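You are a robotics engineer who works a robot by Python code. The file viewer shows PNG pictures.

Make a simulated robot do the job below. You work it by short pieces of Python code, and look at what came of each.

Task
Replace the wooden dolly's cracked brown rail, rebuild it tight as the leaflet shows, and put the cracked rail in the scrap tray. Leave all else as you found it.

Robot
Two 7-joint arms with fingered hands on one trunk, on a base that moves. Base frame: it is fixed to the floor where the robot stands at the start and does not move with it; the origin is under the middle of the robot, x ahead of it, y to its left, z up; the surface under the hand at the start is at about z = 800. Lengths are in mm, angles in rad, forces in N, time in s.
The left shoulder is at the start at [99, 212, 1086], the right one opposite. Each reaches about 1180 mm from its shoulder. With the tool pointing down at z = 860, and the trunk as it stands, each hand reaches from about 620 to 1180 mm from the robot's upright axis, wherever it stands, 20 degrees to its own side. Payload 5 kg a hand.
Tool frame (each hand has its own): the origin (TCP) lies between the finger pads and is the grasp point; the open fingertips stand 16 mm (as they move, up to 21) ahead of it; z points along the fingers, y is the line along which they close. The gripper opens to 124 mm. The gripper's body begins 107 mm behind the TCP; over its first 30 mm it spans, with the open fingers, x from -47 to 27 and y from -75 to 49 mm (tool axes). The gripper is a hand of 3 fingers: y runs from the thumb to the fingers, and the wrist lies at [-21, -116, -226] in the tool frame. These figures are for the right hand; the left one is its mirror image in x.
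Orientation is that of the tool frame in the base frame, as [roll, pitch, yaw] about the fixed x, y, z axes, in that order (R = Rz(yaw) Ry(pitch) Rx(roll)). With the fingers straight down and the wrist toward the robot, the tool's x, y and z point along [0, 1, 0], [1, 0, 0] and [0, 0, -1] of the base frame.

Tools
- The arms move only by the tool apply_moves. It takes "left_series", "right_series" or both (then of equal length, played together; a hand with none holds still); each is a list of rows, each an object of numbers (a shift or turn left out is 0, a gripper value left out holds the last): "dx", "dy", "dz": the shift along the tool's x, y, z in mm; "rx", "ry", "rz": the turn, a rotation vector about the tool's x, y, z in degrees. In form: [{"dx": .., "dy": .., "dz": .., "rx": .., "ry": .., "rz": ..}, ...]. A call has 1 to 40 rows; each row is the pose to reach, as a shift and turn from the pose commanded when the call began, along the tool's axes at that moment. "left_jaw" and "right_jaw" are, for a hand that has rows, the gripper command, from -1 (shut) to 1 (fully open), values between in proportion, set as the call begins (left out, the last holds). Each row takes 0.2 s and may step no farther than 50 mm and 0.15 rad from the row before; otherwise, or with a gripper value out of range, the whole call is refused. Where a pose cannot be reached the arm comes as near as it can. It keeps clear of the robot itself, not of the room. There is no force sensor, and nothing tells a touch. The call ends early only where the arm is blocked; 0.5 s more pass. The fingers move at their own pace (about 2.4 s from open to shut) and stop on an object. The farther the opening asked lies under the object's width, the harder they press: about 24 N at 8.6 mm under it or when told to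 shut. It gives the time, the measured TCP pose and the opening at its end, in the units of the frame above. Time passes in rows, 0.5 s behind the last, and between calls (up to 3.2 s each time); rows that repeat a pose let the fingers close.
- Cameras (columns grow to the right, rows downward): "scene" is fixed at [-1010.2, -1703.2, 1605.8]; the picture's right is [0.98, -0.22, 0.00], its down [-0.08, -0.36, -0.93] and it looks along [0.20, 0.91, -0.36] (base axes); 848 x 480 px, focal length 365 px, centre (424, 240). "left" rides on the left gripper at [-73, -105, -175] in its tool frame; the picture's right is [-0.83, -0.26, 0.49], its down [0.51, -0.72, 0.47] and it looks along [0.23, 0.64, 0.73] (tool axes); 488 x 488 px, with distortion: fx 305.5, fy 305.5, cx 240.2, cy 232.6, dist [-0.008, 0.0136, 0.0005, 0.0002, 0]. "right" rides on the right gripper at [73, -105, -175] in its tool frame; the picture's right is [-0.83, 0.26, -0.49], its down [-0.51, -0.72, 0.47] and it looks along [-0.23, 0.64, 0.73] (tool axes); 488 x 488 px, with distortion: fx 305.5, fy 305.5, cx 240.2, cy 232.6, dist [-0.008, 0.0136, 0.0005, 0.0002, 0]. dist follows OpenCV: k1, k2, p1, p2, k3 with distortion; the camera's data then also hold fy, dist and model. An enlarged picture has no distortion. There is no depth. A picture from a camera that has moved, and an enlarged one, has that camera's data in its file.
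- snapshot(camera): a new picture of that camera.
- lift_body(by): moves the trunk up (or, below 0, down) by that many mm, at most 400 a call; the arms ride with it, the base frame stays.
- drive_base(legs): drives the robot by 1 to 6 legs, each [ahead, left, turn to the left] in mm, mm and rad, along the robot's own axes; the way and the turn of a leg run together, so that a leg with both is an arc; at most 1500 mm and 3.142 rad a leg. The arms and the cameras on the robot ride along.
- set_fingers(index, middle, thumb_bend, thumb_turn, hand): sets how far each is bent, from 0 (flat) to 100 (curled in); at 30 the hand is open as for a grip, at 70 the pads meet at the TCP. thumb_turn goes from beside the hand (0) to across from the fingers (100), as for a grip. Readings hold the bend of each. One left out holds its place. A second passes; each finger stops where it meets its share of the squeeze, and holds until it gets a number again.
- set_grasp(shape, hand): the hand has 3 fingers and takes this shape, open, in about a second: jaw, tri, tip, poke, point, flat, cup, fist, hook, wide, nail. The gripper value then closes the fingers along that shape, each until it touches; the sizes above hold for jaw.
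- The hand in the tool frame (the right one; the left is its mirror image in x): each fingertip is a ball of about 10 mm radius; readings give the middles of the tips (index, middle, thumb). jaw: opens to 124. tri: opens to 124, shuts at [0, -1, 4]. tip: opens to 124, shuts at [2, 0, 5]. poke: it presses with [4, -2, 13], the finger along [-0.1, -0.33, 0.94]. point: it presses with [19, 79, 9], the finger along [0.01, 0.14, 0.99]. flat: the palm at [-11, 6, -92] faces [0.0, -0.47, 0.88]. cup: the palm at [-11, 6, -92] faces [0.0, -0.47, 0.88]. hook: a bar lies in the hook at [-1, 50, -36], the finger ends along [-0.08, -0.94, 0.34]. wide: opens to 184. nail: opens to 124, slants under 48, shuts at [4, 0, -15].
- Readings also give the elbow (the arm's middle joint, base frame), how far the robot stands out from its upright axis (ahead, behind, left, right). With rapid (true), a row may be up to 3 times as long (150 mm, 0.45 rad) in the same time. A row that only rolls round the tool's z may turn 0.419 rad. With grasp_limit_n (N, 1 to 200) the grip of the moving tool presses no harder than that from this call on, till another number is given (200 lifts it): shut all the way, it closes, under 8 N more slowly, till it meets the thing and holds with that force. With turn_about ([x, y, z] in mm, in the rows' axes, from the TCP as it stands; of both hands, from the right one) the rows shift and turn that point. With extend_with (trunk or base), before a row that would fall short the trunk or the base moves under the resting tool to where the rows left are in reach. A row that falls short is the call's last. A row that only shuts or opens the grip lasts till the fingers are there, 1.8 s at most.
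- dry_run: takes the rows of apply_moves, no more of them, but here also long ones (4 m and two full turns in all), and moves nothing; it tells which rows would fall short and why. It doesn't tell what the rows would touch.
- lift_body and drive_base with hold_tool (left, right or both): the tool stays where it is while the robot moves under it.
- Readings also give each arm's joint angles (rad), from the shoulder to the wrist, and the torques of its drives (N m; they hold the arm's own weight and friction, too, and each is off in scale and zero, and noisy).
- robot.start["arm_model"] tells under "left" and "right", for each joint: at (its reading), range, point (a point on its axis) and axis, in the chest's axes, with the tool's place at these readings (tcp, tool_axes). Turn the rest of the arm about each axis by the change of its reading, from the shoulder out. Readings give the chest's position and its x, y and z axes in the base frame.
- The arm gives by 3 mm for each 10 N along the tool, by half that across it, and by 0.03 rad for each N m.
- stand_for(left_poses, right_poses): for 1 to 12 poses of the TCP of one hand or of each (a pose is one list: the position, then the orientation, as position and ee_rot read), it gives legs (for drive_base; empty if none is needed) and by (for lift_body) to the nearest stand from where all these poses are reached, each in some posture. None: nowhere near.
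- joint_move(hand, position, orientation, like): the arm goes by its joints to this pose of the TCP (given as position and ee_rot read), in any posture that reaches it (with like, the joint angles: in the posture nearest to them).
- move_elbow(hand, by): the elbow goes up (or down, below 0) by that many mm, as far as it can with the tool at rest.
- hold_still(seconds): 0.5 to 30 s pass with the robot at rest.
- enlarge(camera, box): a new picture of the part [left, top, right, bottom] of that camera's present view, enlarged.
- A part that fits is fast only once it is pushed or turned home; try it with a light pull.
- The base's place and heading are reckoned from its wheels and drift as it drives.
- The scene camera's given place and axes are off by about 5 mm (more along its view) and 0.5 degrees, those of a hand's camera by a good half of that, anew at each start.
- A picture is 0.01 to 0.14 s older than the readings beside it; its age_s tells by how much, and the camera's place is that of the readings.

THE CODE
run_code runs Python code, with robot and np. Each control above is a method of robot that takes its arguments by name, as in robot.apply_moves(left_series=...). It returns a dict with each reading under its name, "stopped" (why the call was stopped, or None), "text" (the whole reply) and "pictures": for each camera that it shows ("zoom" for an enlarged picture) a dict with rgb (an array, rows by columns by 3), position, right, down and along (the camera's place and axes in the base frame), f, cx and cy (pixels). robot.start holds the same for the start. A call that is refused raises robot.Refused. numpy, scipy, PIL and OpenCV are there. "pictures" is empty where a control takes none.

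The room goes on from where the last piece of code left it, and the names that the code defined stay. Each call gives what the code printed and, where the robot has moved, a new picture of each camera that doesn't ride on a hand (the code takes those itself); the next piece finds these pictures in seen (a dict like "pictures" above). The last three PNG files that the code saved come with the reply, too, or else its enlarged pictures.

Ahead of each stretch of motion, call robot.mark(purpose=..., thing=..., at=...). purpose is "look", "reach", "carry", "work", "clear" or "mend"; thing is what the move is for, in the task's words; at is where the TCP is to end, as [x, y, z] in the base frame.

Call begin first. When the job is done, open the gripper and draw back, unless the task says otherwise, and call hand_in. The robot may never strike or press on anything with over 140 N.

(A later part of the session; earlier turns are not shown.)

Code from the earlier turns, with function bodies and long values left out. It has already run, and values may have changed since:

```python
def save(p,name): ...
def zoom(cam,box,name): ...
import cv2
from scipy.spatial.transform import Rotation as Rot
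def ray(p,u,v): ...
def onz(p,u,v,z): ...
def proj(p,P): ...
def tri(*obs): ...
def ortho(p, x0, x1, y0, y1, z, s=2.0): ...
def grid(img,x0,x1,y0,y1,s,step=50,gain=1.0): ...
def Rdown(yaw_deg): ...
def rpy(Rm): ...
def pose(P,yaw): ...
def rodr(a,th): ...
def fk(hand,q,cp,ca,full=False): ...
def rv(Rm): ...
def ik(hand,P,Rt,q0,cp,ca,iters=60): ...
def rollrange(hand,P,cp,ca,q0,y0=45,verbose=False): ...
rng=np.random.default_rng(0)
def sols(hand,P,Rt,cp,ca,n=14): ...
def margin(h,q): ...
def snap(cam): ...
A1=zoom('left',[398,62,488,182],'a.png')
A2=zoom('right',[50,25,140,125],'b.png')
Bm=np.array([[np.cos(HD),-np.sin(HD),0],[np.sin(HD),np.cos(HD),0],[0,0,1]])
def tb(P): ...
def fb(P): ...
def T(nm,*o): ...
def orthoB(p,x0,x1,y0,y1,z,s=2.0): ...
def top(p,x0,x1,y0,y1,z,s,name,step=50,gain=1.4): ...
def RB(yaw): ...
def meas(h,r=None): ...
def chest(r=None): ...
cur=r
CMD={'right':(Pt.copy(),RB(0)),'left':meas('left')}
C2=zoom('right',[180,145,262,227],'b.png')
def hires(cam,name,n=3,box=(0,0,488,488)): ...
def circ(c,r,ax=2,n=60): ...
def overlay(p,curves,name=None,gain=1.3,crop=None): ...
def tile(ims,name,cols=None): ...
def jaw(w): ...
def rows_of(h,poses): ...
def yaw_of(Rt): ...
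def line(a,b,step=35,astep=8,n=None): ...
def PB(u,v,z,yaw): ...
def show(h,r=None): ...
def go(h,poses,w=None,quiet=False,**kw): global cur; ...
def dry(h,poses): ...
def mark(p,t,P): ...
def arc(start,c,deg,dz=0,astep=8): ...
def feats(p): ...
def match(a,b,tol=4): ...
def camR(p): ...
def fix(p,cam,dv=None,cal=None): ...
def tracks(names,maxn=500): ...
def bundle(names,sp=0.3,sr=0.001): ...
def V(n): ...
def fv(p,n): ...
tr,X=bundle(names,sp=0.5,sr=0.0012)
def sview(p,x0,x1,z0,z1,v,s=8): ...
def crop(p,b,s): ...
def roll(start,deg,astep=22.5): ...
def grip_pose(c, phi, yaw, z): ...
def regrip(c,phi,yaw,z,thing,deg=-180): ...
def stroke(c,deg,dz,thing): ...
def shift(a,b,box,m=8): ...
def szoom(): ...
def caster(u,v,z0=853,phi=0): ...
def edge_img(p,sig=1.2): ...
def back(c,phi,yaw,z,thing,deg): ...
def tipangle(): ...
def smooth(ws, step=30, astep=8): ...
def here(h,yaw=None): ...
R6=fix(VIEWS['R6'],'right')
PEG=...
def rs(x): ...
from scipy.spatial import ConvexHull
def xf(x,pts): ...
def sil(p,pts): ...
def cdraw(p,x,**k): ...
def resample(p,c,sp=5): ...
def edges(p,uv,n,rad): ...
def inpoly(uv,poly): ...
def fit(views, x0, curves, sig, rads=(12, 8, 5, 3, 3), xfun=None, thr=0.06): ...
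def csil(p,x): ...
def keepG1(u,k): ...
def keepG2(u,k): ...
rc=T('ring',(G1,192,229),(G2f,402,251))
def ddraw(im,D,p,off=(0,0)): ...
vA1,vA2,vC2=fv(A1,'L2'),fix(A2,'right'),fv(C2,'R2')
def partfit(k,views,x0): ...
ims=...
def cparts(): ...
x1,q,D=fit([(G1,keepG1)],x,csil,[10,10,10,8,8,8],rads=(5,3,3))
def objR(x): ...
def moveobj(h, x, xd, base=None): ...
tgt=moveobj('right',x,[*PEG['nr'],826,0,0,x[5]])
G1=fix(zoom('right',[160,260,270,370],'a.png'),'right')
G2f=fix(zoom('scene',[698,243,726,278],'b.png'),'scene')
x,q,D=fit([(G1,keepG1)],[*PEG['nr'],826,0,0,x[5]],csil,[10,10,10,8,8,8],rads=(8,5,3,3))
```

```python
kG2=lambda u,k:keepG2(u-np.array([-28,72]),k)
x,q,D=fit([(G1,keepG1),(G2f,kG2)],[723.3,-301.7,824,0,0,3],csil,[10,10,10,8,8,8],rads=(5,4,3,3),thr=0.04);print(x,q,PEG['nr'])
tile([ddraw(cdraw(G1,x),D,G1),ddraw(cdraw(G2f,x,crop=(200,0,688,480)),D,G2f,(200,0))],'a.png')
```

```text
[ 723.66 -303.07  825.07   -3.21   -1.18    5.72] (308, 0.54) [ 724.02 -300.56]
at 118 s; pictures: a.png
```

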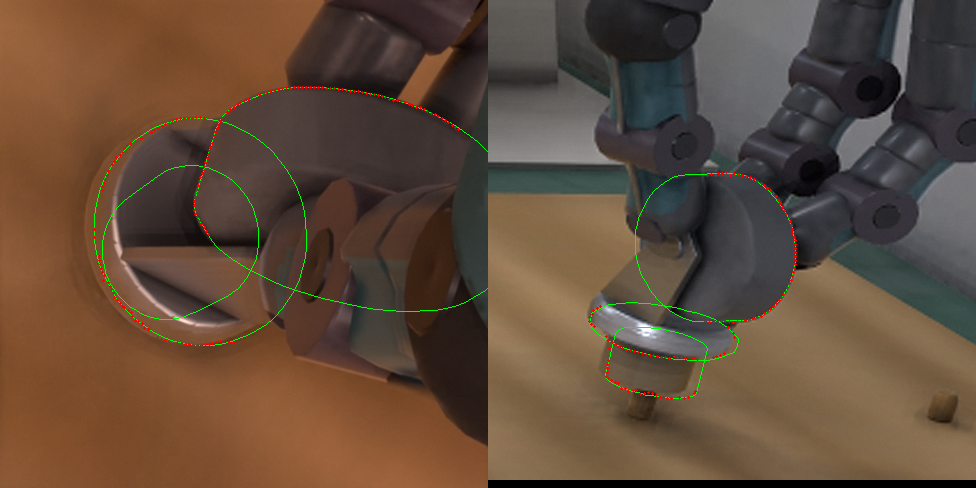

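```python
def rel(h,du=0,dv=0,dz=0):
    P,Rt=CMD[h];return (P+fb([du,dv,dz]),Rt)
a=rel('right',0.6,0.7,-2);b=rel('right',0.6,0.7,-13)
mark('carry','near grey caster',b[0])
go('right',[a]+line(a,b,step=3))
G1b=fix(zoom('right',[160,260,270,370],'a.png'),'right');G2b=fix(zoom('scene',[698,243,726,278],'b.png'),'scene')
tile([overlay(G1b,[]),cdraw(G2b,[*PEG['nr'],812,0,0,3],crop=(200,0,688,480))],'a.png')
```

```text
right t 119.2 P [ 724.76 -306.21  889.1 ] yaw -0.2 dP [0.02 0.19 7.5 ] dR [-0.15 -0.68 -0.07] w 12.8 bend [70.0, 66.0, 64.0, 100.0] stop None
at 119 s; pictures: scene, b.png, a.png
```

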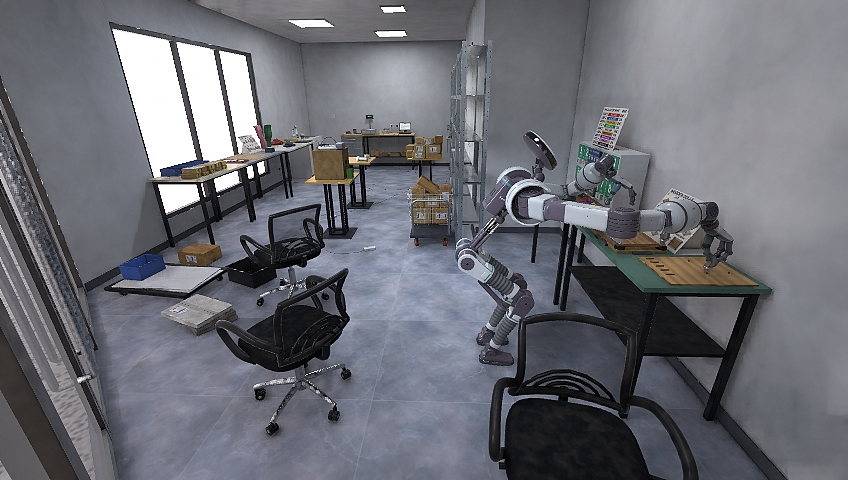

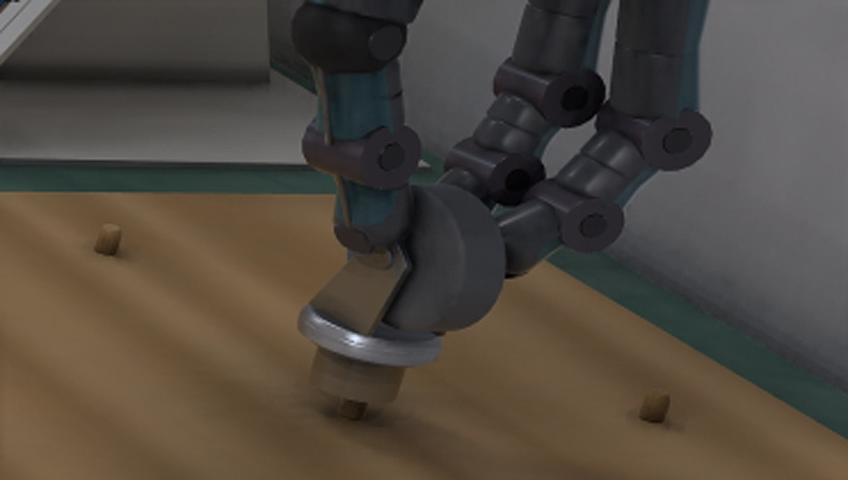

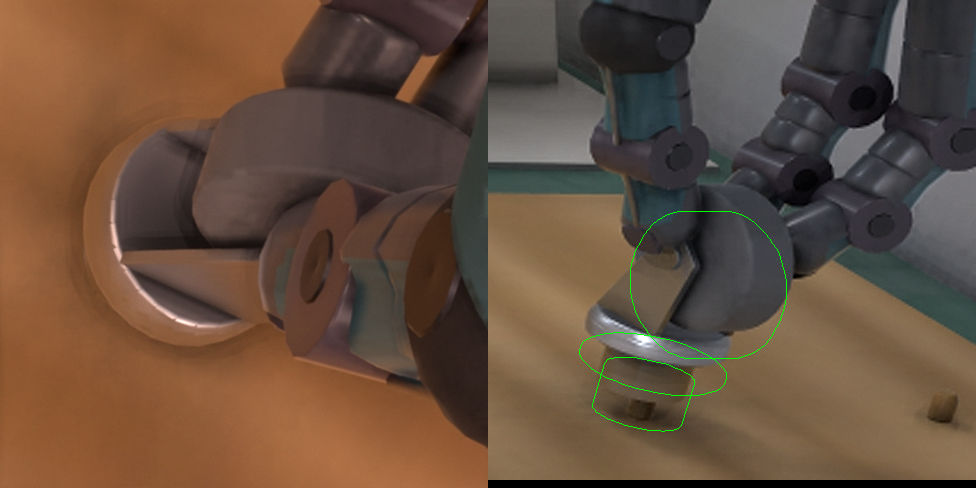

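```python
kG2=lambda u,k:keepG2(u-np.array([-30,82]),k)
for x0 in([724,-300.6,820.5,0,0,3],[723,-299.6,820.5,1,1,3],[725,-301.6,820.5,0,1,3]):
    x,q,D=fit([(G1b,keepG1),(G2b,kG2)],x0,csil,[10,10,10,8,8,8],rads=(6,4,3,3),thr=0.05);print(x,q,PEG['nr'])
def pegm(r=3.5,h=9,ch=1.2): return np.vstack([circ([0,0,0],r),circ([0,0,h-ch],r),circ([0,0,h],r-ch)])
def sub(p,b,s):
    q=dict(p);q.pop('g',None);q.pop('kp',None)
    q['rgb']=cv2.resize(p['rgb'][b[1]:b[3],b[0]:b[2]].astype(np.uint8),None,fx=s,fy=s,interpolation=cv2.INTER_CUBIC)
    q['f']=p['f']*s;q['cx']=(p['cx']-b[0]+.5)*s-.5;q['cy']=(p['cy']-b[1]+.5)*s-.5;return q
def around(p,P,half,s):
    u,v=proj(p,fb(P))[0].astype(int);h,w=p['rgb'].shape[:2];u=int(np.clip(u,half,w-half));v=int(np.clip(v,half,h-half));return sub(p,(u-half,v-half,u+half,v+half),s)
ims=[]
for k in('nr','nl','fr'):
    q=around(R6,[*PEG[k],817],40,6);c=pegm()+np.array([*PEG[k],812]);ims.append(overlay(q,[sil(q,c),circ([*PEG[k],821],2.3)],gain=1.8))
ims+=[ddraw(cdraw(G1b,x),D,G1b),ddraw(cdraw(G2b,x,crop=(200,0,688,480)),D,G2b,(200,0))]
q=around(G2f,[*PEG['nr'],820],60,4);ims.append(overlay(q,[sil(q,pegm()+np.array([*PEG['nr'],812]))],gain=1.8))
tile(ims,'a.png',3)
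```

```text
[ 724.08 -298.55  821.81   -0.11   -0.68    6.84] (352, 0.38) [ 724.02 -300.56]
[ 724.08 -298.57  821.77   -0.17   -0.64    6.78] (355, 0.46) [ 724.02 -300.56]
[ 725.51 -302.61  822.16   -2.1    -1.04    0.99] (268, 0.59) [ 724.02 -300.56]
at 119 s; pictures: a.png
```

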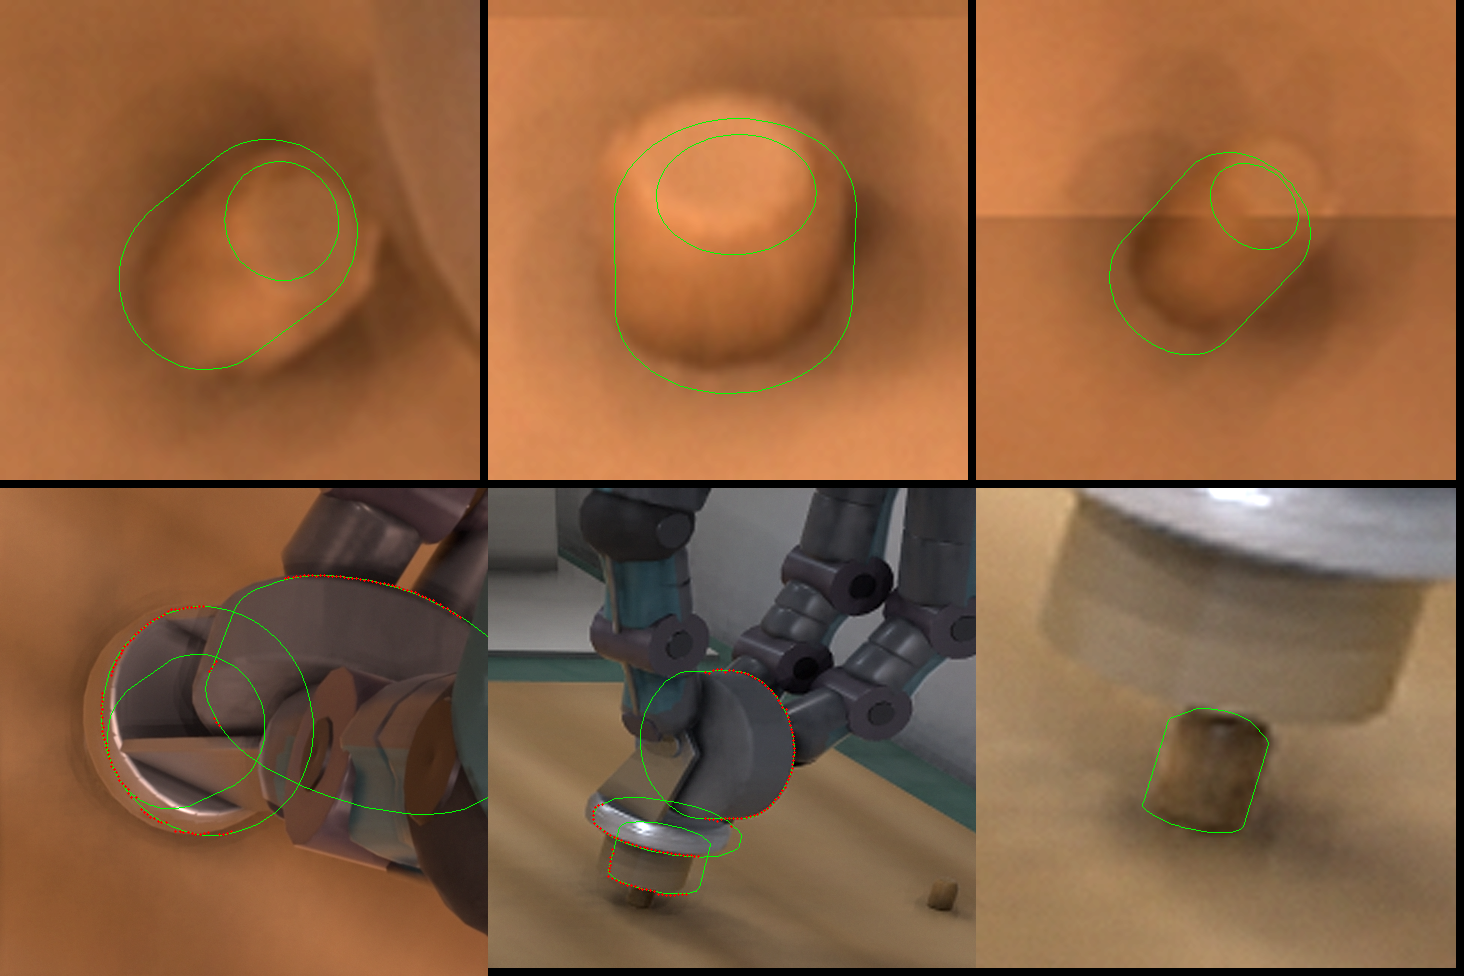

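```python
o=np.array([655.5,-30.8,855])
FK=[T(n,*ob)-o for n,ob in [('bl',[(vC2,168,255),(vA2,145,226),(vA1,251,305)]),('t1',[(vC2,278,214),(vA2,208,166),(vA1,342,142)]),('t2',[(vC2,324,216),(vA2,243,165),(vA1,377,146)]),('r',[(vC2,339,257),(vA2,267,210)]),('br',[(vC2,255,310),(vA2,232,280),(vA1,346,252)])]]
print(np.array(FK))
def score(views,x,curves,xfun=None):
    xfun=xfun or xf;tot=[]
    for p,keep in views:
        for k,c in enumerate(curves(p,x)):
            Q,n=resample(p,xfun(x,c),4)
            if len(Q)==0: continue
            u=proj(p,Q@Bm.T);h,w=p['rgb'].shape[:2];ok=(u[:,0]>3)&(u[:,1]>3)&(u[:,0]<w-4)&(u[:,1]<h-4)
            if keep: ok&=keep(u,k)
            if ok.any():
                o,m=edges(p,u[ok],n[ok],2.5);tot+=list(np.minimum(m/0.1,1)*np.exp(-.5*(o/1.0)**2))
    return float(np.mean(tot))
def mfit(views,x0,curves,sig,spread,n=10,**k):
    out=[]
    for i in range(n):
        xi=np.array(x0,float)+(rng.normal(size=len(x0))*spread if i else 0)
        try: x,q,D=fit(views,xi,curves,sig,**k)
        except Exception as e: continue
        out.append((score(views,x,curves,k.get('xfun')),x,q,D))
    out.sort(key=lambda t:-t[0])
    for s,x,q,D in out[:3]:print('  %.2f'%s,x,q)
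    return out[0][1],out[0][3]
kG2a=lambda u,k:keepG2(u-np.array([-28,72]),k)
xa,Da=mfit([(G1,keepG1),(G2f,kG2a)],[723.5,-300,825,0,0,4],csil,[10,10,10,8,8,8],np.array([1,1.5,1,1,1,2]),rads=(6,4,3,3),thr=0.04)
xb,Db=mfit([(G1b,keepG1),(G2b,kG2)],[724,-299,821.5,0,0,4],csil,[10,10,10,8,8,8],np.array([1,1.5,1,1,1,2]),rads=(6,4,3,3),thr=0.04)
tile([ddraw(cdraw(G1,xa),Da,G1),ddraw(cdraw(G2f,xa,crop=(200,0,688,480)),Da,G2f,(200,0)),ddraw(cdraw(G1b,xb),Db,G1b),ddraw(cdraw(G2b,xb,crop=(200,0,688,480)),Db,G2b,(200,0))],'a.png',2)
```

```text
bl [642.36 -18.78 881.33] [1.0, 0.6, 0.6]
t1 [636.51 -36.57 919.5 ] [4.7, 2.8, 5.2]
t2 [636.47 -43.95 922.04] [3.4, 2.2, 3.3]
r [643.89 -51.14 909.72] [0.0, 0.0]
br [642.54 -44.43 881.21] [1.3, 1.4, 1.1]
[[-13.14  12.02  26.33]
 [-18.99  -5.77  64.5 ]
 [-19.03 -13.15  67.04]
 [-11.61 -20.34  54.72]
 [-12.96 -13.63  26.21]]
  0.80 [ 722.18 -299.73  825.89   -0.09    0.01    6.59] (352, 0.47)
  0.79 [ 722.2  -299.72  825.84   -0.05    0.01    6.56] (354, 0.48)
  0.78 [ 722.35 -299.79  825.56   -0.01   -0.2     6.6 ] (352, 0.49)
  0.86 [ 723.99 -298.59  821.74   -0.25   -0.34    6.26] (355, 0.5)
  0.86 [ 723.98 -298.59  821.74   -0.26   -0.33    6.23] (356, 0.47)
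  0.83 [ 724.1  -298.54  821.83   -0.12   -0.75    7.02] (346, 0.46)
at 119 s; pictures: a.png
```

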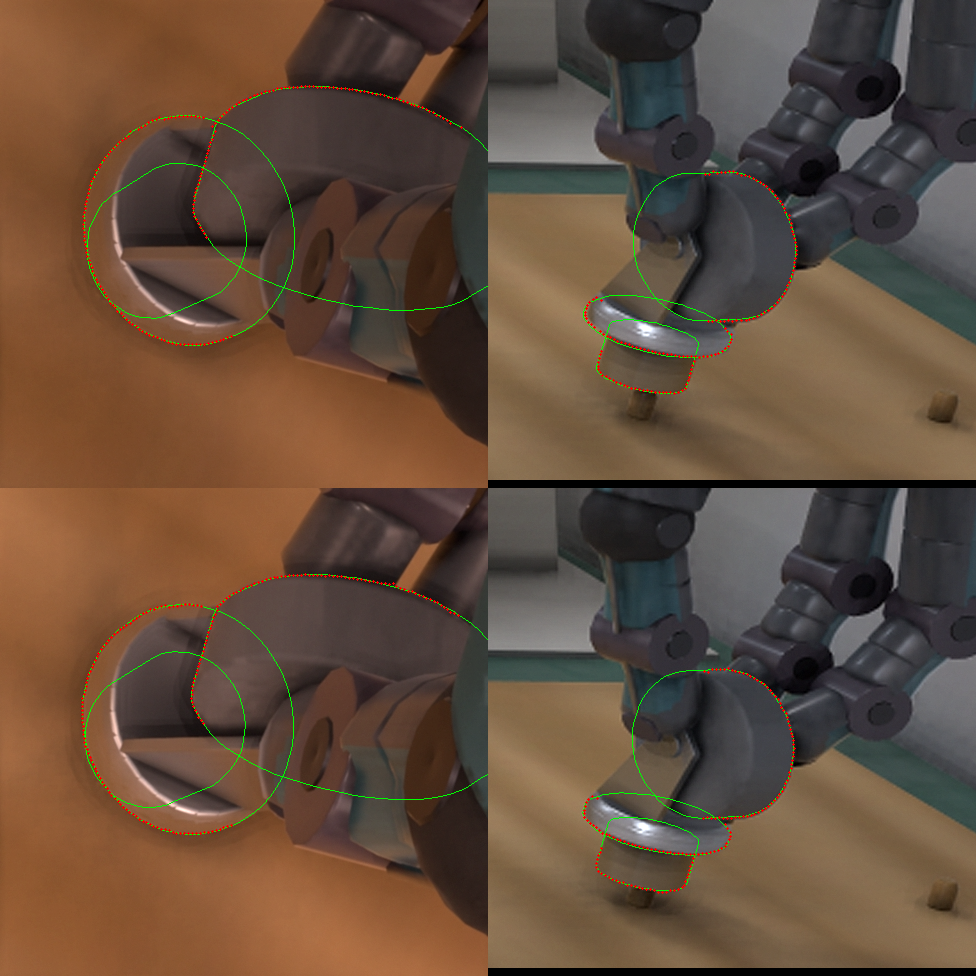

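```python
def zat(cam,P,half=20):
    p=fix(snap(cam),cam);u,v=proj(p,fb(P))[0];W=848 if cam=='scene' else 488;Hh=480 if cam=='scene' else 488
    u=np.clip(u,half,W-half);v=np.clip(v,half,Hh-half)
    return fix(robot.enlarge(camera=cam,box=[float(u-half),float(v-half),float(u+half),float(v+half)])['pictures']['zoom'],cam)
pc=pegm(3.4,9,1.2)
def pegfit(p,c,z=812.8):
    xfun=lambda x,Q:Q+np.array([x[0],x[1],z])
    def cv(p,x):
        uv=proj(p,xfun(x,pc)@Bm.T);h=ConvexHull(uv).vertices;return [pc[np.r_[h,h[0]]]]
    x,D=mfit([(p,None)],c,cv,[5,5],np.array([.7,.7]),n=6,xfun=xfun,rads=(6,4,3),thr=0.02)
    return x,overlay(p,[xfun(x,cv(p,x)[0])],gain=1.6)
ims=[];Pn={};P6={}
for k in('nl','fl','fr','nr'):
    q=around(R6,[*PEG[k],817],40,3);P6[k],im=pegfit(q,PEG[k]);ims.append(im)
for k in('nl','fl','fr'):
    q=zat('right',[*PEG[k],817],40);q=around(q,[*PEG[k],817],60,2);Pn[k],im=pegfit(q,PEG[k]);ims.append(im)
tile(ims,'a.png',4);print(P6,Pn)
```

```text
0.71 [ 722.97 -166.84] (104, 0.61)
  0.70 [ 722.87 -166.61] (104, 0.51)
  0.61 [ 723.42 -166.91] (95, 0.64)
  0.77 [ 822.89 -166.13] (86, 0.35)
  0.56 [ 821.43 -166.61] (78, 0.71)
  0.55 [ 821.53 -166.55] (79, 0.57)
  0.72 [ 823.5  -300.92] (75, 0.57)
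  0.72 [ 823.54 -301.01] (75, 0.66)
  0.71 [ 823.61 -301.02] (75, 0.66)
  0.60 [ 723.47 -300.96] (80, 0.73)
  0.60 [ 723.79 -300.4 ] (85, 0.55)
  0.53 [ 724.34 -300.26] (84, 0.58)
  0.57 [ 722.97 -167.12] (115, 0.77)
  0.54 [ 723.45 -167.21] (112, 0.84)
  0.49 [ 722.55 -166.98] (111, 1.0)
  0.64 [ 821.69 -166.54] (91, 0.54)
  0.58 [ 822.34 -167.33] (90, 0.52)
  0.52 [ 821.83 -167.15] (87, 0.77)
  0.76 [ 823.22 -300.07] (84, 0.62)
  0.57 [ 823.26 -300.63] (71, 0.89)
  0.54 [ 822.26 -300.3 ] (71, 0.73)
{'nl': array([ 722.97, -166.84]), 'fl': array([ 822.89, -166.13]), 'fr': array([ 823.5 , -300.92]), 'nr': array([ 723.47, -300.96])} {'nl': array([ 722.97, -167.12]), 'fl': array([ 821.69, -166.54]), 'fr': array([ 823.22, -300.07])}
at 119 s; pictures: a.png
```

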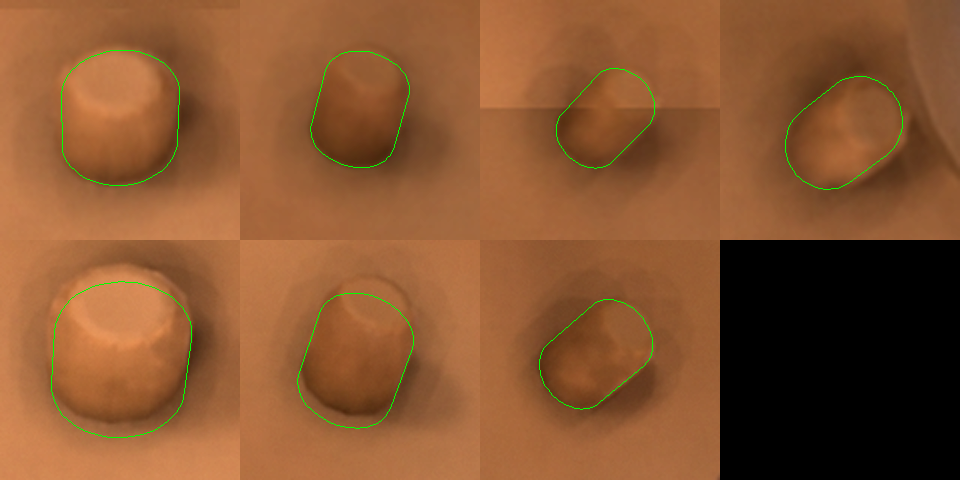

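```python
PEG={'nl':np.array([723.,-166.9]),'fl':np.array([822.8,-166.4]),'fr':np.array([823.3,-300.6]),'nr':np.array([723.5,-300.6])}
a=rel('right',0,0,9.5);b=rel('right',0.3,-1.8,9.5);c=rel('right',0.3,-1.8,3)
mark('carry','near grey caster',c[0])
go('right',[a,b]+line(b,c,step=2))
G2b=fix(zoom('scene',[698,243,726,278],'b.png'),'scene')
```

```text
right t 121.2 P [ 726.09 -307.3   883.1 ] yaw -0.2 dP [ 1.05  0.9  -1.5 ] dR [ 0.14 -0.05 -0.04] w 12.8 bend [69.0, 66.0, 64.0, 100.0] stop None
at 121 s; pictures: scene, b.png
```

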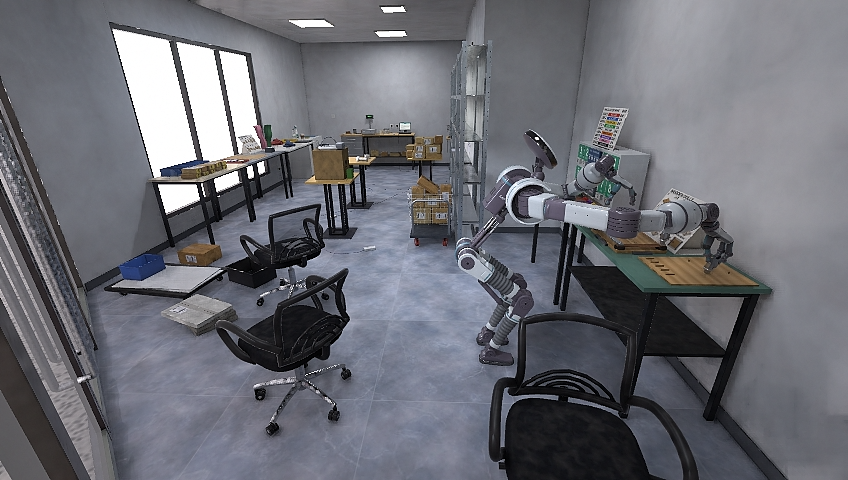

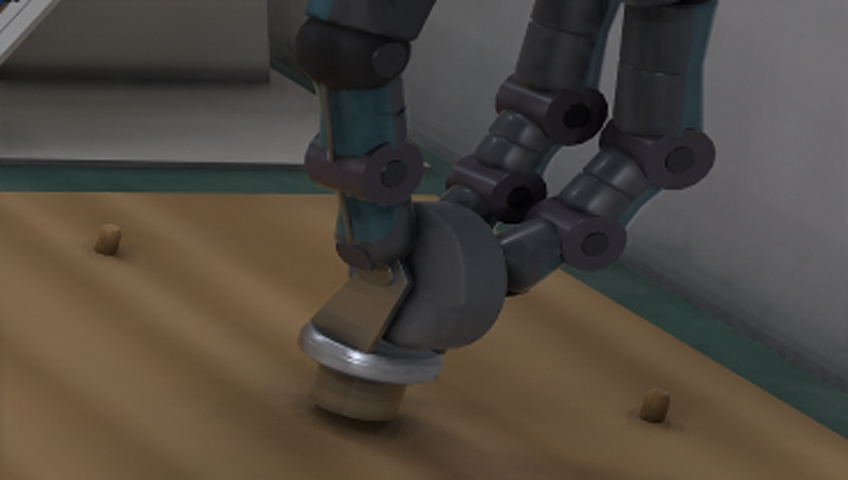

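```python
Xb=X@Bm;m=(Xb[:,0]>710)&(Xb[:,2]>810);co=np.linalg.lstsq(np.c_[np.ones(m.sum()),Xb[m,1],Xb[m,2]-802],Xb[m,0],rcond=None)[0];print('leaflet u =',co,Xb[m].min(0),Xb[m].max(0))
a=rel('right',0,0,-3.2);go('right',[a])
s=here('right',0)
FG=np.array([656.5,-30.8])
g=grip_pose(FG,0,0,916)
mark('clear','near grey caster',rel('right',0,0,70)[0])
go('right',[a,a]+line(a,PB(s[0],s[1],s[2]+40,0),step=15),w=60)
mark('reach','far grey caster',g[0])
gv=tb(g[0]);p=smooth([here('right',0),(s[0]-10,s[1]+20,975,0),(gv[0]-10,gv[1]-60,985,0),(gv[0],gv[1],962,0)])
go('right',p)
zoom('scene',[698,243,726,278],'b.png')
G1=fix(zoom('right',[140,250,290,400],'c.png'),'right')
cdraw(G1,[*FG,855,0,0,0],name='a.png');
```

```text
leaflet u = [709.67   0.01   0.56] [ 712.8  -178.93  813.28] [ 863.06  337.5  1062.53]
right t 121.8 P [ 726.52 -308.11  881.6 ] yaw -0.1 dP [1.48 0.09 0.2 ] dR [ 0.08 -0.16 -0.04] w 12.8 bend [69.0, 66.0, 64.0, 100.0] stop None
right t 124.9 P [ 725.16 -307.66  921.5 ] yaw -0.0 dP [0.11 0.54 0.1 ] dR [-0.11 -0.15 -0.05] w 60.0 bend [51.0, 50.0, 51.0, 100.0] stop None
right t 128.1 P [656.83 -38.44 961.7 ] yaw -0.0 dP [-0.37  2.76 -0.3 ] dR [-0.11 -0.15 -0.05] w 60.0 bend [51.0, 50.0, 51.0, 100.0] stop None
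at 128 s; pictures: scene, b.png, c.png, a.png
```

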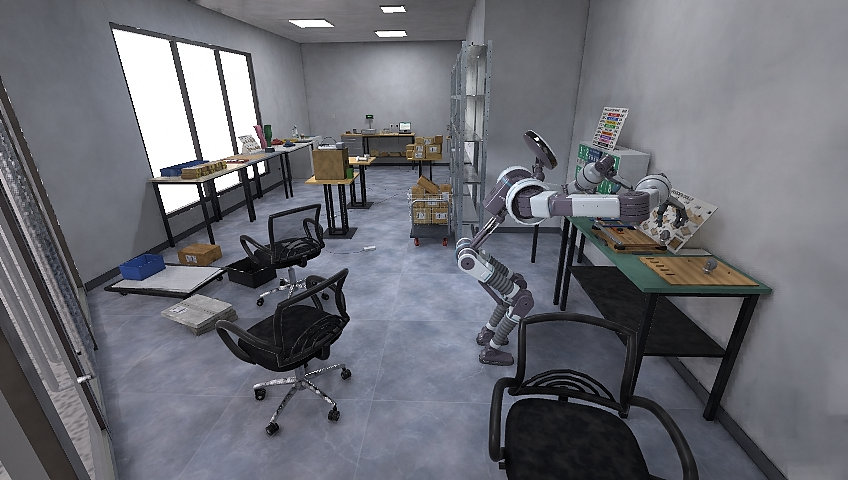

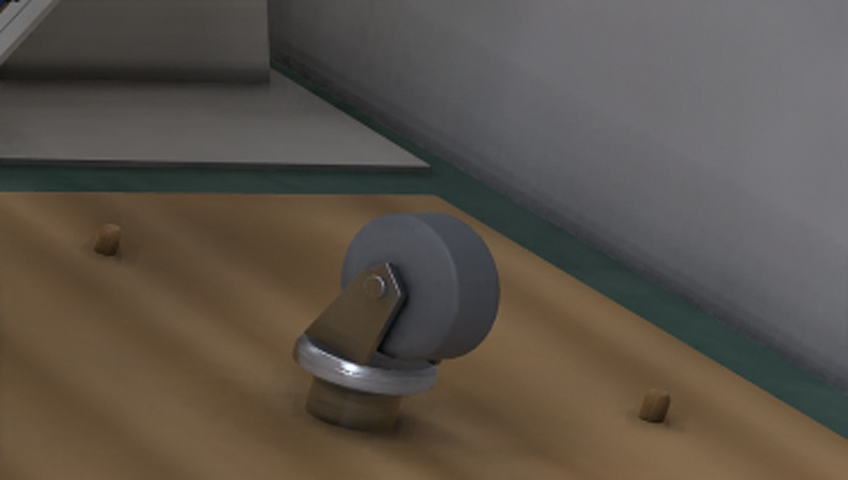

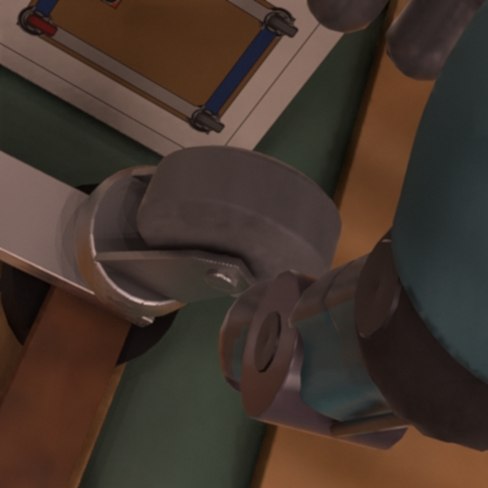

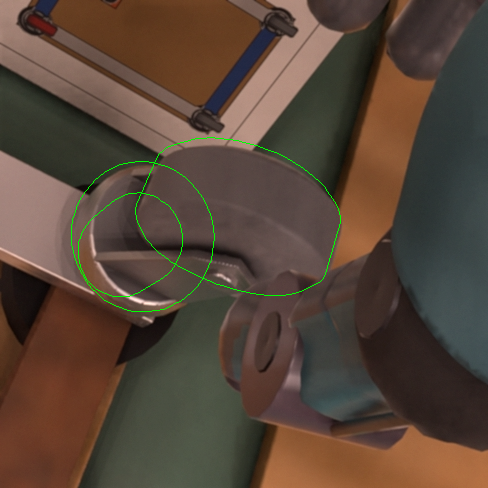

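```python
def thumbmask(p,h='right'):
    P,Rt=meas(h);tp=np.array(cur[h+'_fingertips'][2]);pts=[]
    for c,r in[(tp,11),(tp+[0,0,-25],15),(tp*[1,.9,1]+[0,0,-55],17),(np.array([0,-45,-95]),28)]:
        d=rng.normal(size=(150,3));pts.append(c+r*d/np.linalg.norm(d,axis=1)[:,None])
    uv=proj(p,np.vstack(pts)@Rt.T+P);return uv[ConvexHull(uv).vertices]
def autokeep(p,x,hand='right'):
    ring,boss,wheel=cparts();hull=lambda pts:(lambda uv:uv[ConvexHull(uv).vertices])(proj(p,xf(x,pts)@Bm.T))
    fork=np.array([[s*13.5,y,z] for s in(-1,1) for y,z in[(13,24),(-14,24),(-21,55),(-14,64),(-5,64)]],float)
    hw,hr,hf=hull(wheel),hull(ring),hull(fork);tm=thumbmask(p,hand) if hand else None
    cam=tb(p['position']);sd=np.sign((objR(x).T@(cam-np.array(x[:3])))[0]);hn=hull(fork[fork[:,0]*sd>0]+np.array([[0,0,0.01*i] for i in range(5)])+np.outer([0,1,0,1,0],[sd*-2,0,0]))
    def keep(u,k):
        ok=~inpoly(u,tm) if tm is not None else np.ones(len(u),bool)
        if k==0: ok&=~inpoly(u,hw)&~inpoly(u,hf)
        if k==1: ok&=~inpoly(u,hr)
        if k==2: ok&=~inpoly(u,hn)
        return ok
    return keep
def locate(x0,sig=(5,5,.3,.1,.1,8),spread=(1.2,1.2,0,0,0,3),cam='right',name='a.png',n=10,half=62):
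    p=zat(cam,np.array(x0[:3])+objR(x0)@[0,-6,40],half)
    x,D=mfit([(p,autokeep(p,x0,cam))],x0,csil,sig,np.array(spread),n=n,rads=(8,5,3,3),thr=0.04)
    im=ddraw(cdraw(p,x),D,p)
    if name: im.save(name)
    return x
x=locate([*FG,855,0,0,0])
```

```text
0.87 [655.33 -31.8  854.89  -0.02  -0.02   0.17] (170, 0.5)
  0.87 [655.35 -31.8  854.89  -0.03  -0.03   0.15] (170, 0.48)
  0.87 [655.41 -31.89 854.89  -0.03  -0.04  -0.08] (164, 0.37)
at 128 s; pictures: a.png
```

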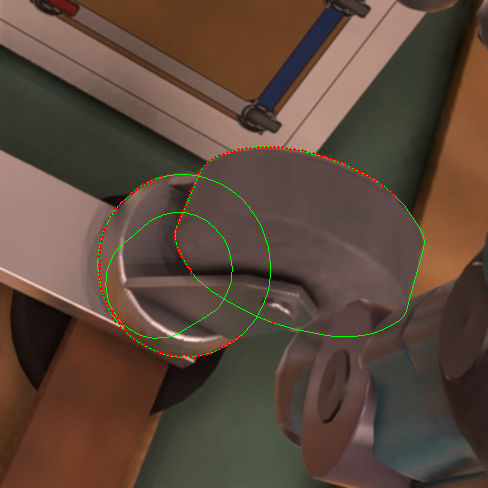

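```python
FG=x[:2].copy()
def grip_pose(c,phi,yaw,zb):
    a=np.radians(phi);wc=np.array(c)+8.3*np.array([np.sin(a),-np.cos(a)])
    b=np.radians(yaw);xt=np.array([-np.sin(b),np.cos(b)])
    t=wc+3.8*xt+np.array([0.2,-0.8])
    return PB(t[0],t[1],zb+51,yaw)
g=grip_pose(FG,0,0,855)
mark('reach','far grey caster',g[0])
go('right',line(CMD['right'],g,step=14),w=48)
go('right',[g],w=0);print(cur['right_fingertips'])
zoom('right',[150,230,300,380],'b.png')
if 18<cur['right_gripper_width']<31:
    stroke(FG,90,0.3,'far grey caster');print(cur['right_fingertips'])
    x=locate([*FG,855.3,0,0,90])
    zoom('scene',[640,215,690,255],'c.png')
```

```text
right t 129.6 P [654.68 -35.92 906.3 ] yaw -0.0 dP [-0.85  1.18  0.3 ] dR [-0.11 -0.15 -0.05] w 48.2 bend [55.0, 55.0, 54.0, 100.0] stop None
right t 131.7 P [654.21 -36.46 904.4 ] yaw -0.0 dP [-1.32  0.63 -1.6 ] dR [-0.11 -0.15 -0.05] w 23.8 bend [64.0, 63.0, 62.0, 100.0] stop None
[[7.7, 20.2, 4.6], [-14.8, 19.1, 5.1], [-0.2, -21.7, 2.7]]
right t 134.4 P [662.37 -29.56 905.9 ] yaw 90.1 dP [ 1.74  2.04 -0.4 ] dR [ 0.38 -0.17  0.14] w 22.9 bend [63.0, 64.0, 62.0, 100.0] stop None
[[8.1, 21.1, 3.9], [-15.9, 20.0, 4.2], [1.0, -21.4, 3.1]]
  0.85 [655.58 -30.34 855.1    0.04  -0.03  84.8 ] (172, 0.47)
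  0.85 [655.58 -30.33 855.1    0.04  -0.03  84.69] (171, 0.47)
  0.83 [655.58 -30.39 855.11   0.04  -0.04  84.74] (172, 0.33)
at 134 s; pictures: scene, b.png, a.png, c.png
```

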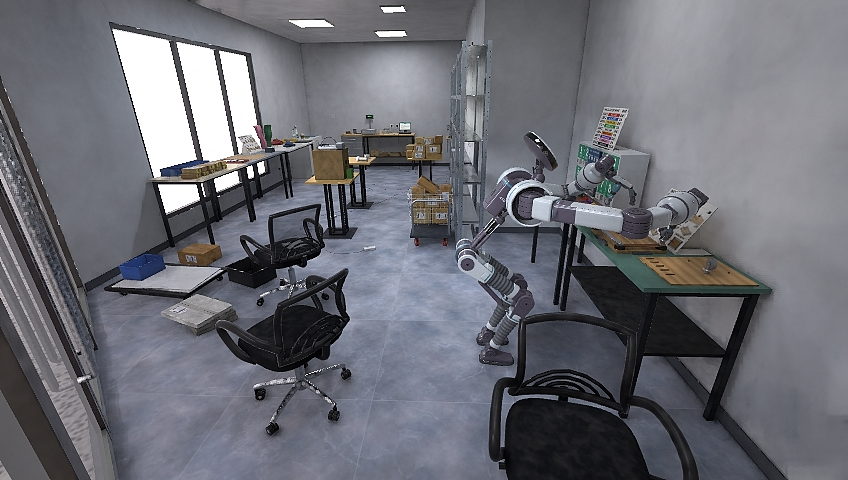

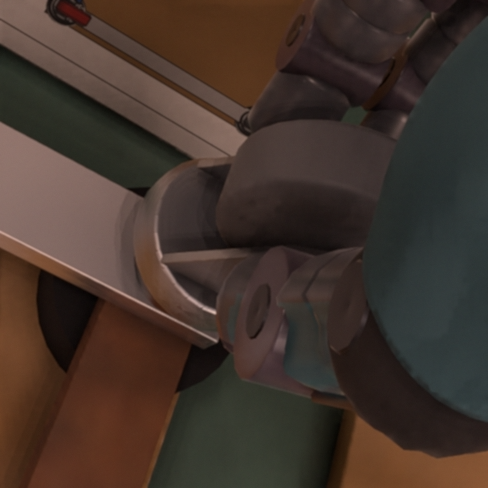

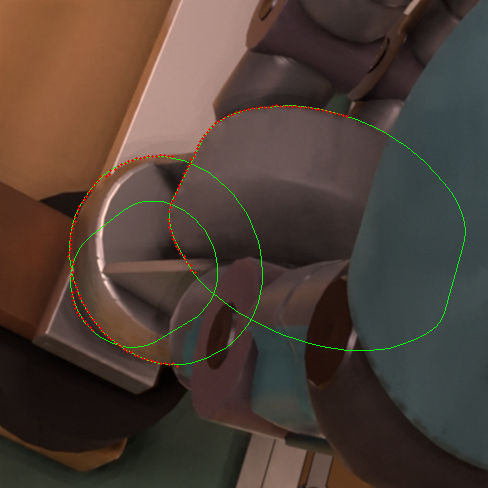

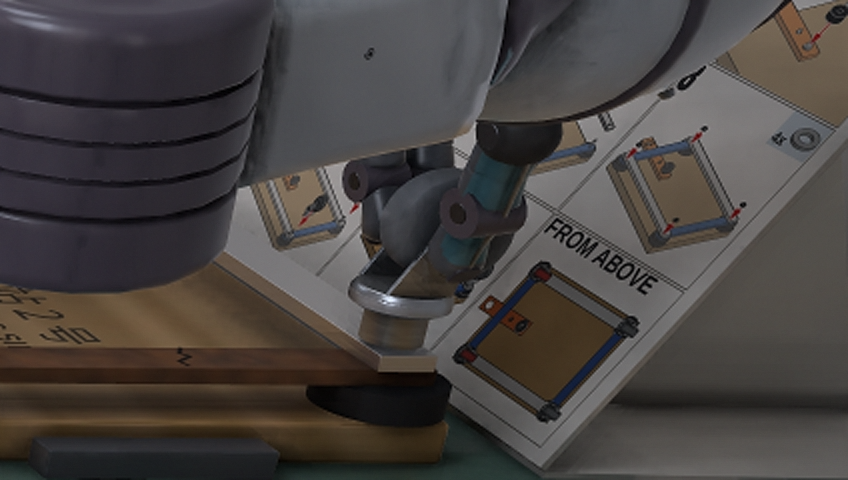

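```python
FG=np.array([655.5,-31.0])
def thumb_at(c,th,r,z,yaw,ty=-48.):
    # TCP pose that has the thumb tip's middle at angle th, radius r about c
    b=np.radians(yaw);a=np.radians(th);t=np.array(c)+r*np.array([np.cos(a),np.sin(a)])-ty*np.array([np.cos(b),np.sin(b)])
    return PB(t[0],t[1]-0.6,z+3.5,yaw)
def spin_rows(c,th0,th1,yaw,r=31.5,da=22.5):
    n=int(np.ceil(abs(th1-th0)/da));return [thumb_at(c,th,r,920+max(0,th+128)/360*1.25,yaw) for th in np.linspace(th0,th1,n+1)[1:]]
s=CMD['right']
lead=[s,s]+[thumb_at(FG,-84,48,908,90),thumb_at(FG,-80,42,915,90),thumb_at(FG,-68,35,920,90),thumb_at(FG,-50,31.5,920,90)]
p=lead+spin_rows(FG,-50,500,90);print(len(p))
mark('work','far grey caster',p[-1][0])
go('right',p,w=76);print(cur['right_fingertips'])
x=locate([*FG,857.2,0,0,500+128],sig=(3,3,.3,.1,.1,15),spread=(.7,.7,0,0,0,8),n=14)
zoom('scene',[640,215,690,255],'c.png');
```

```text
31
right t 142.7 P [631.59  36.45 925.3 ] yaw 90.1 dP [ 0.22 -0.2  -0.38] dR [-0.21 -0.17  0.08] w 73.7 bend [46.0, 46.0, 47.0, 99.0] stop None
[[7.8, 47.6, 5.5], [-16.4, 47.7, 4.6], [1.2, -47.4, 2.0]]
  0.57 [655.71 -29.03 857.39  -0.01   0.05 635.42] (241, 0.88)
  0.55 [655.86 -30.08 857.11   0.02   0.03 633.21] (232, 0.85)
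  0.54 [655.91 -29.9  857.29   0.     0.02 633.58] (239, 0.91)
at 143 s; pictures: scene, a.png, c.png
```

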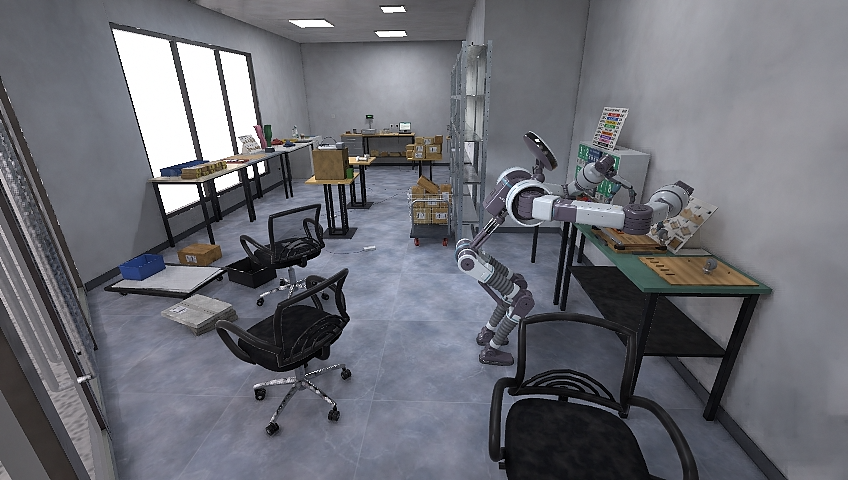

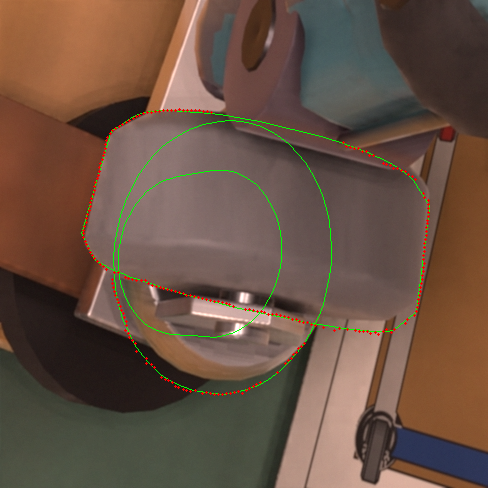

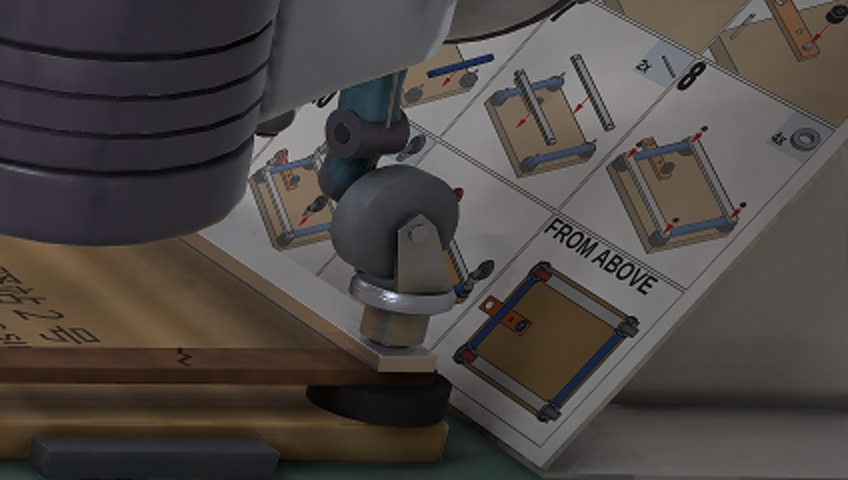

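```python
p=spin_rows(FG,500,1272,90);print(len(p))
mark('work','far grey caster',p[-1][0])
go('right',p)
def come_round(c,th,yaw0,phi,yaw,zb,thing,sg=1):
    g=grip_pose(c,phi,yaw,zb);gv=tb(g[0]);s=here('right',yaw0)
    b=tb(thumb_at(c,th-sg*8,32,s[2]+10,yaw0)[0])
    p=smooth([s,(b[0],b[1],s[2]+14,yaw0),(b[0],b[1],zb+112,yaw0),(gv[0],gv[1],zb+112,yaw),(gv[0],gv[1],zb+100,yaw)],step=20,astep=8.4)
    mark('reach',thing,g[0]);go('right',p,w=56);return g
g=come_round(FG,1272,90,1400,-40,859.9,'far grey caster')
x=locate([*FG,859.9,0,0,1400],sig=(3,3,.3,.1,.1,15),spread=(.7,.7,0,0,0,8),n=12)
zoom('scene',[640,215,690,255],'c.png');
```

```text
35
right t 150.2 P [625.45   9.36 930.1 ] yaw 90.0 dP [ 0.76 -0.5   1.74] dR [ 0.03 -0.11 -0.03] w 76.0 bend [46.0, 46.0, 46.0, 99.0] stop None
right t 154.3 P [652.62 -34.83 960.8 ] yaw -40.2 dP [-0.19  0.42  0.9 ] dR [-0.1  -0.03 -0.21] w 56.1 bend [52.0, 52.0, 51.0, 100.0] stop None
  0.86 [ 656.96  -30.    859.93   -0.02    0.05 1410.54] (189, 0.5)
  0.86 [ 656.94  -30.02  859.91   -0.02    0.04 1410.65] (189, 0.33)
  0.86 [ 656.96  -30.01  859.92   -0.02    0.05 1410.73] (191, 0.5)
at 154 s; pictures: scene, a.png, c.png
```

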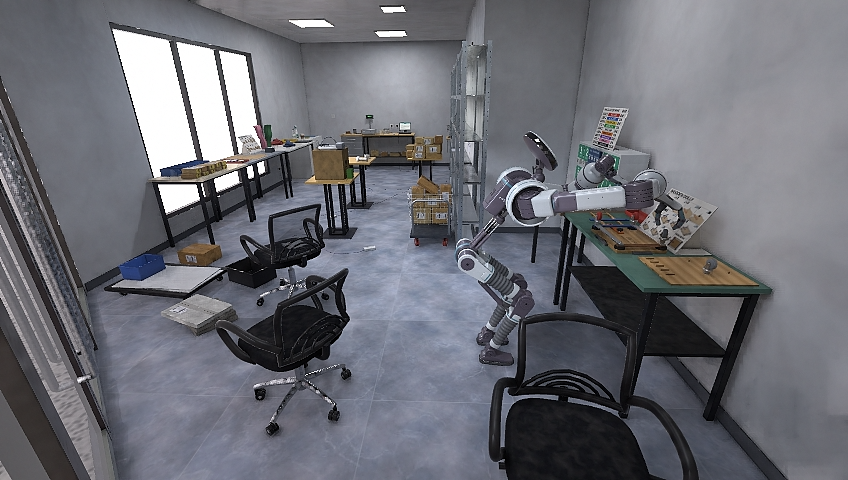

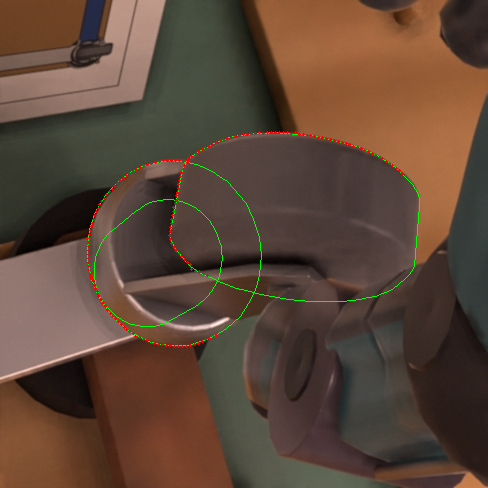

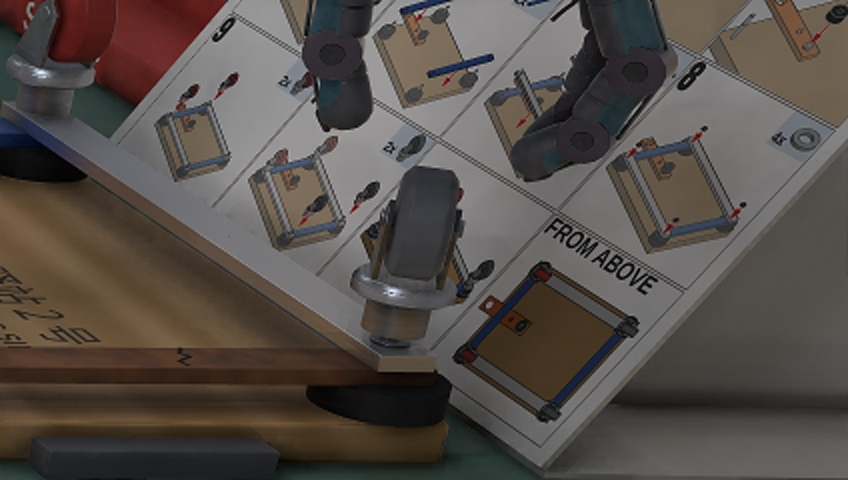

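```python
FG=np.array([656.2,-30.6])
g=grip_pose(FG,1410.5,-29.5,859.9)
mark('reach','far grey caster',g[0])
go('right',line(CMD['right'],g,step=14),w=46,quiet=True)
go('right',[g],w=0);print(cur['right_fingertips'])
x=locate([*FG,859.9,0,0,1410.5],name='b.png')
a=arc(CMD['right'],FG,192,dz=2.0,astep=8.4);a+=line(a[-1],(a[-1][0]+[0,0,3],a[-1][1]),n=2)
mark('work','far grey caster',a[-1][0]);go('right',a);print(cur['right_fingertips'],cur['right_joint angles'])
zoom('scene',[640,215,690,255],'c.png');
zoom('right',[150,230,300,380],'a.png');
```

```text
right t 157.1 P [653.08 -35.01 910.4 ] yaw -29.6 dP [-1.1   0.31 -0.5 ] dR [ 0.02  0.03 -0.11] w 20.2 bend [64.0, 64.0, 62.0, 100.0] stop None
[[9.0, 18.7, 5.3], [-14.5, 19.2, 4.8], [-0.5, -22.8, 2.9]]
  0.83 [ 654.8   -30.71  859.65   -0.07   -0.01 1409.31] (174, 0.43)
  0.83 [ 654.78  -30.7   859.65   -0.07   -0.01 1409.05] (175, 0.48)
  0.83 [ 654.79  -30.72  859.64   -0.07   -0.01 1409.13] (174, 0.46)
right t 162.6 P [657.37 -24.19 913.7 ] yaw 162.7 dP [ 0.18  1.38 -2.2 ] dR [0.49 0.42 0.24] w 18.6 bend [64.0, 64.0, 62.0, 100.0] stop None
[[8.2, 17.9, 5.1], [-14.6, 17.4, 5.7], [0.0, -23.6, 4.2]] [2.314, 0.387, -1.656, 0.92, 2.201, -2.011, -2.189]
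at 163 s; pictures: scene, b.png, c.png, a.png
```

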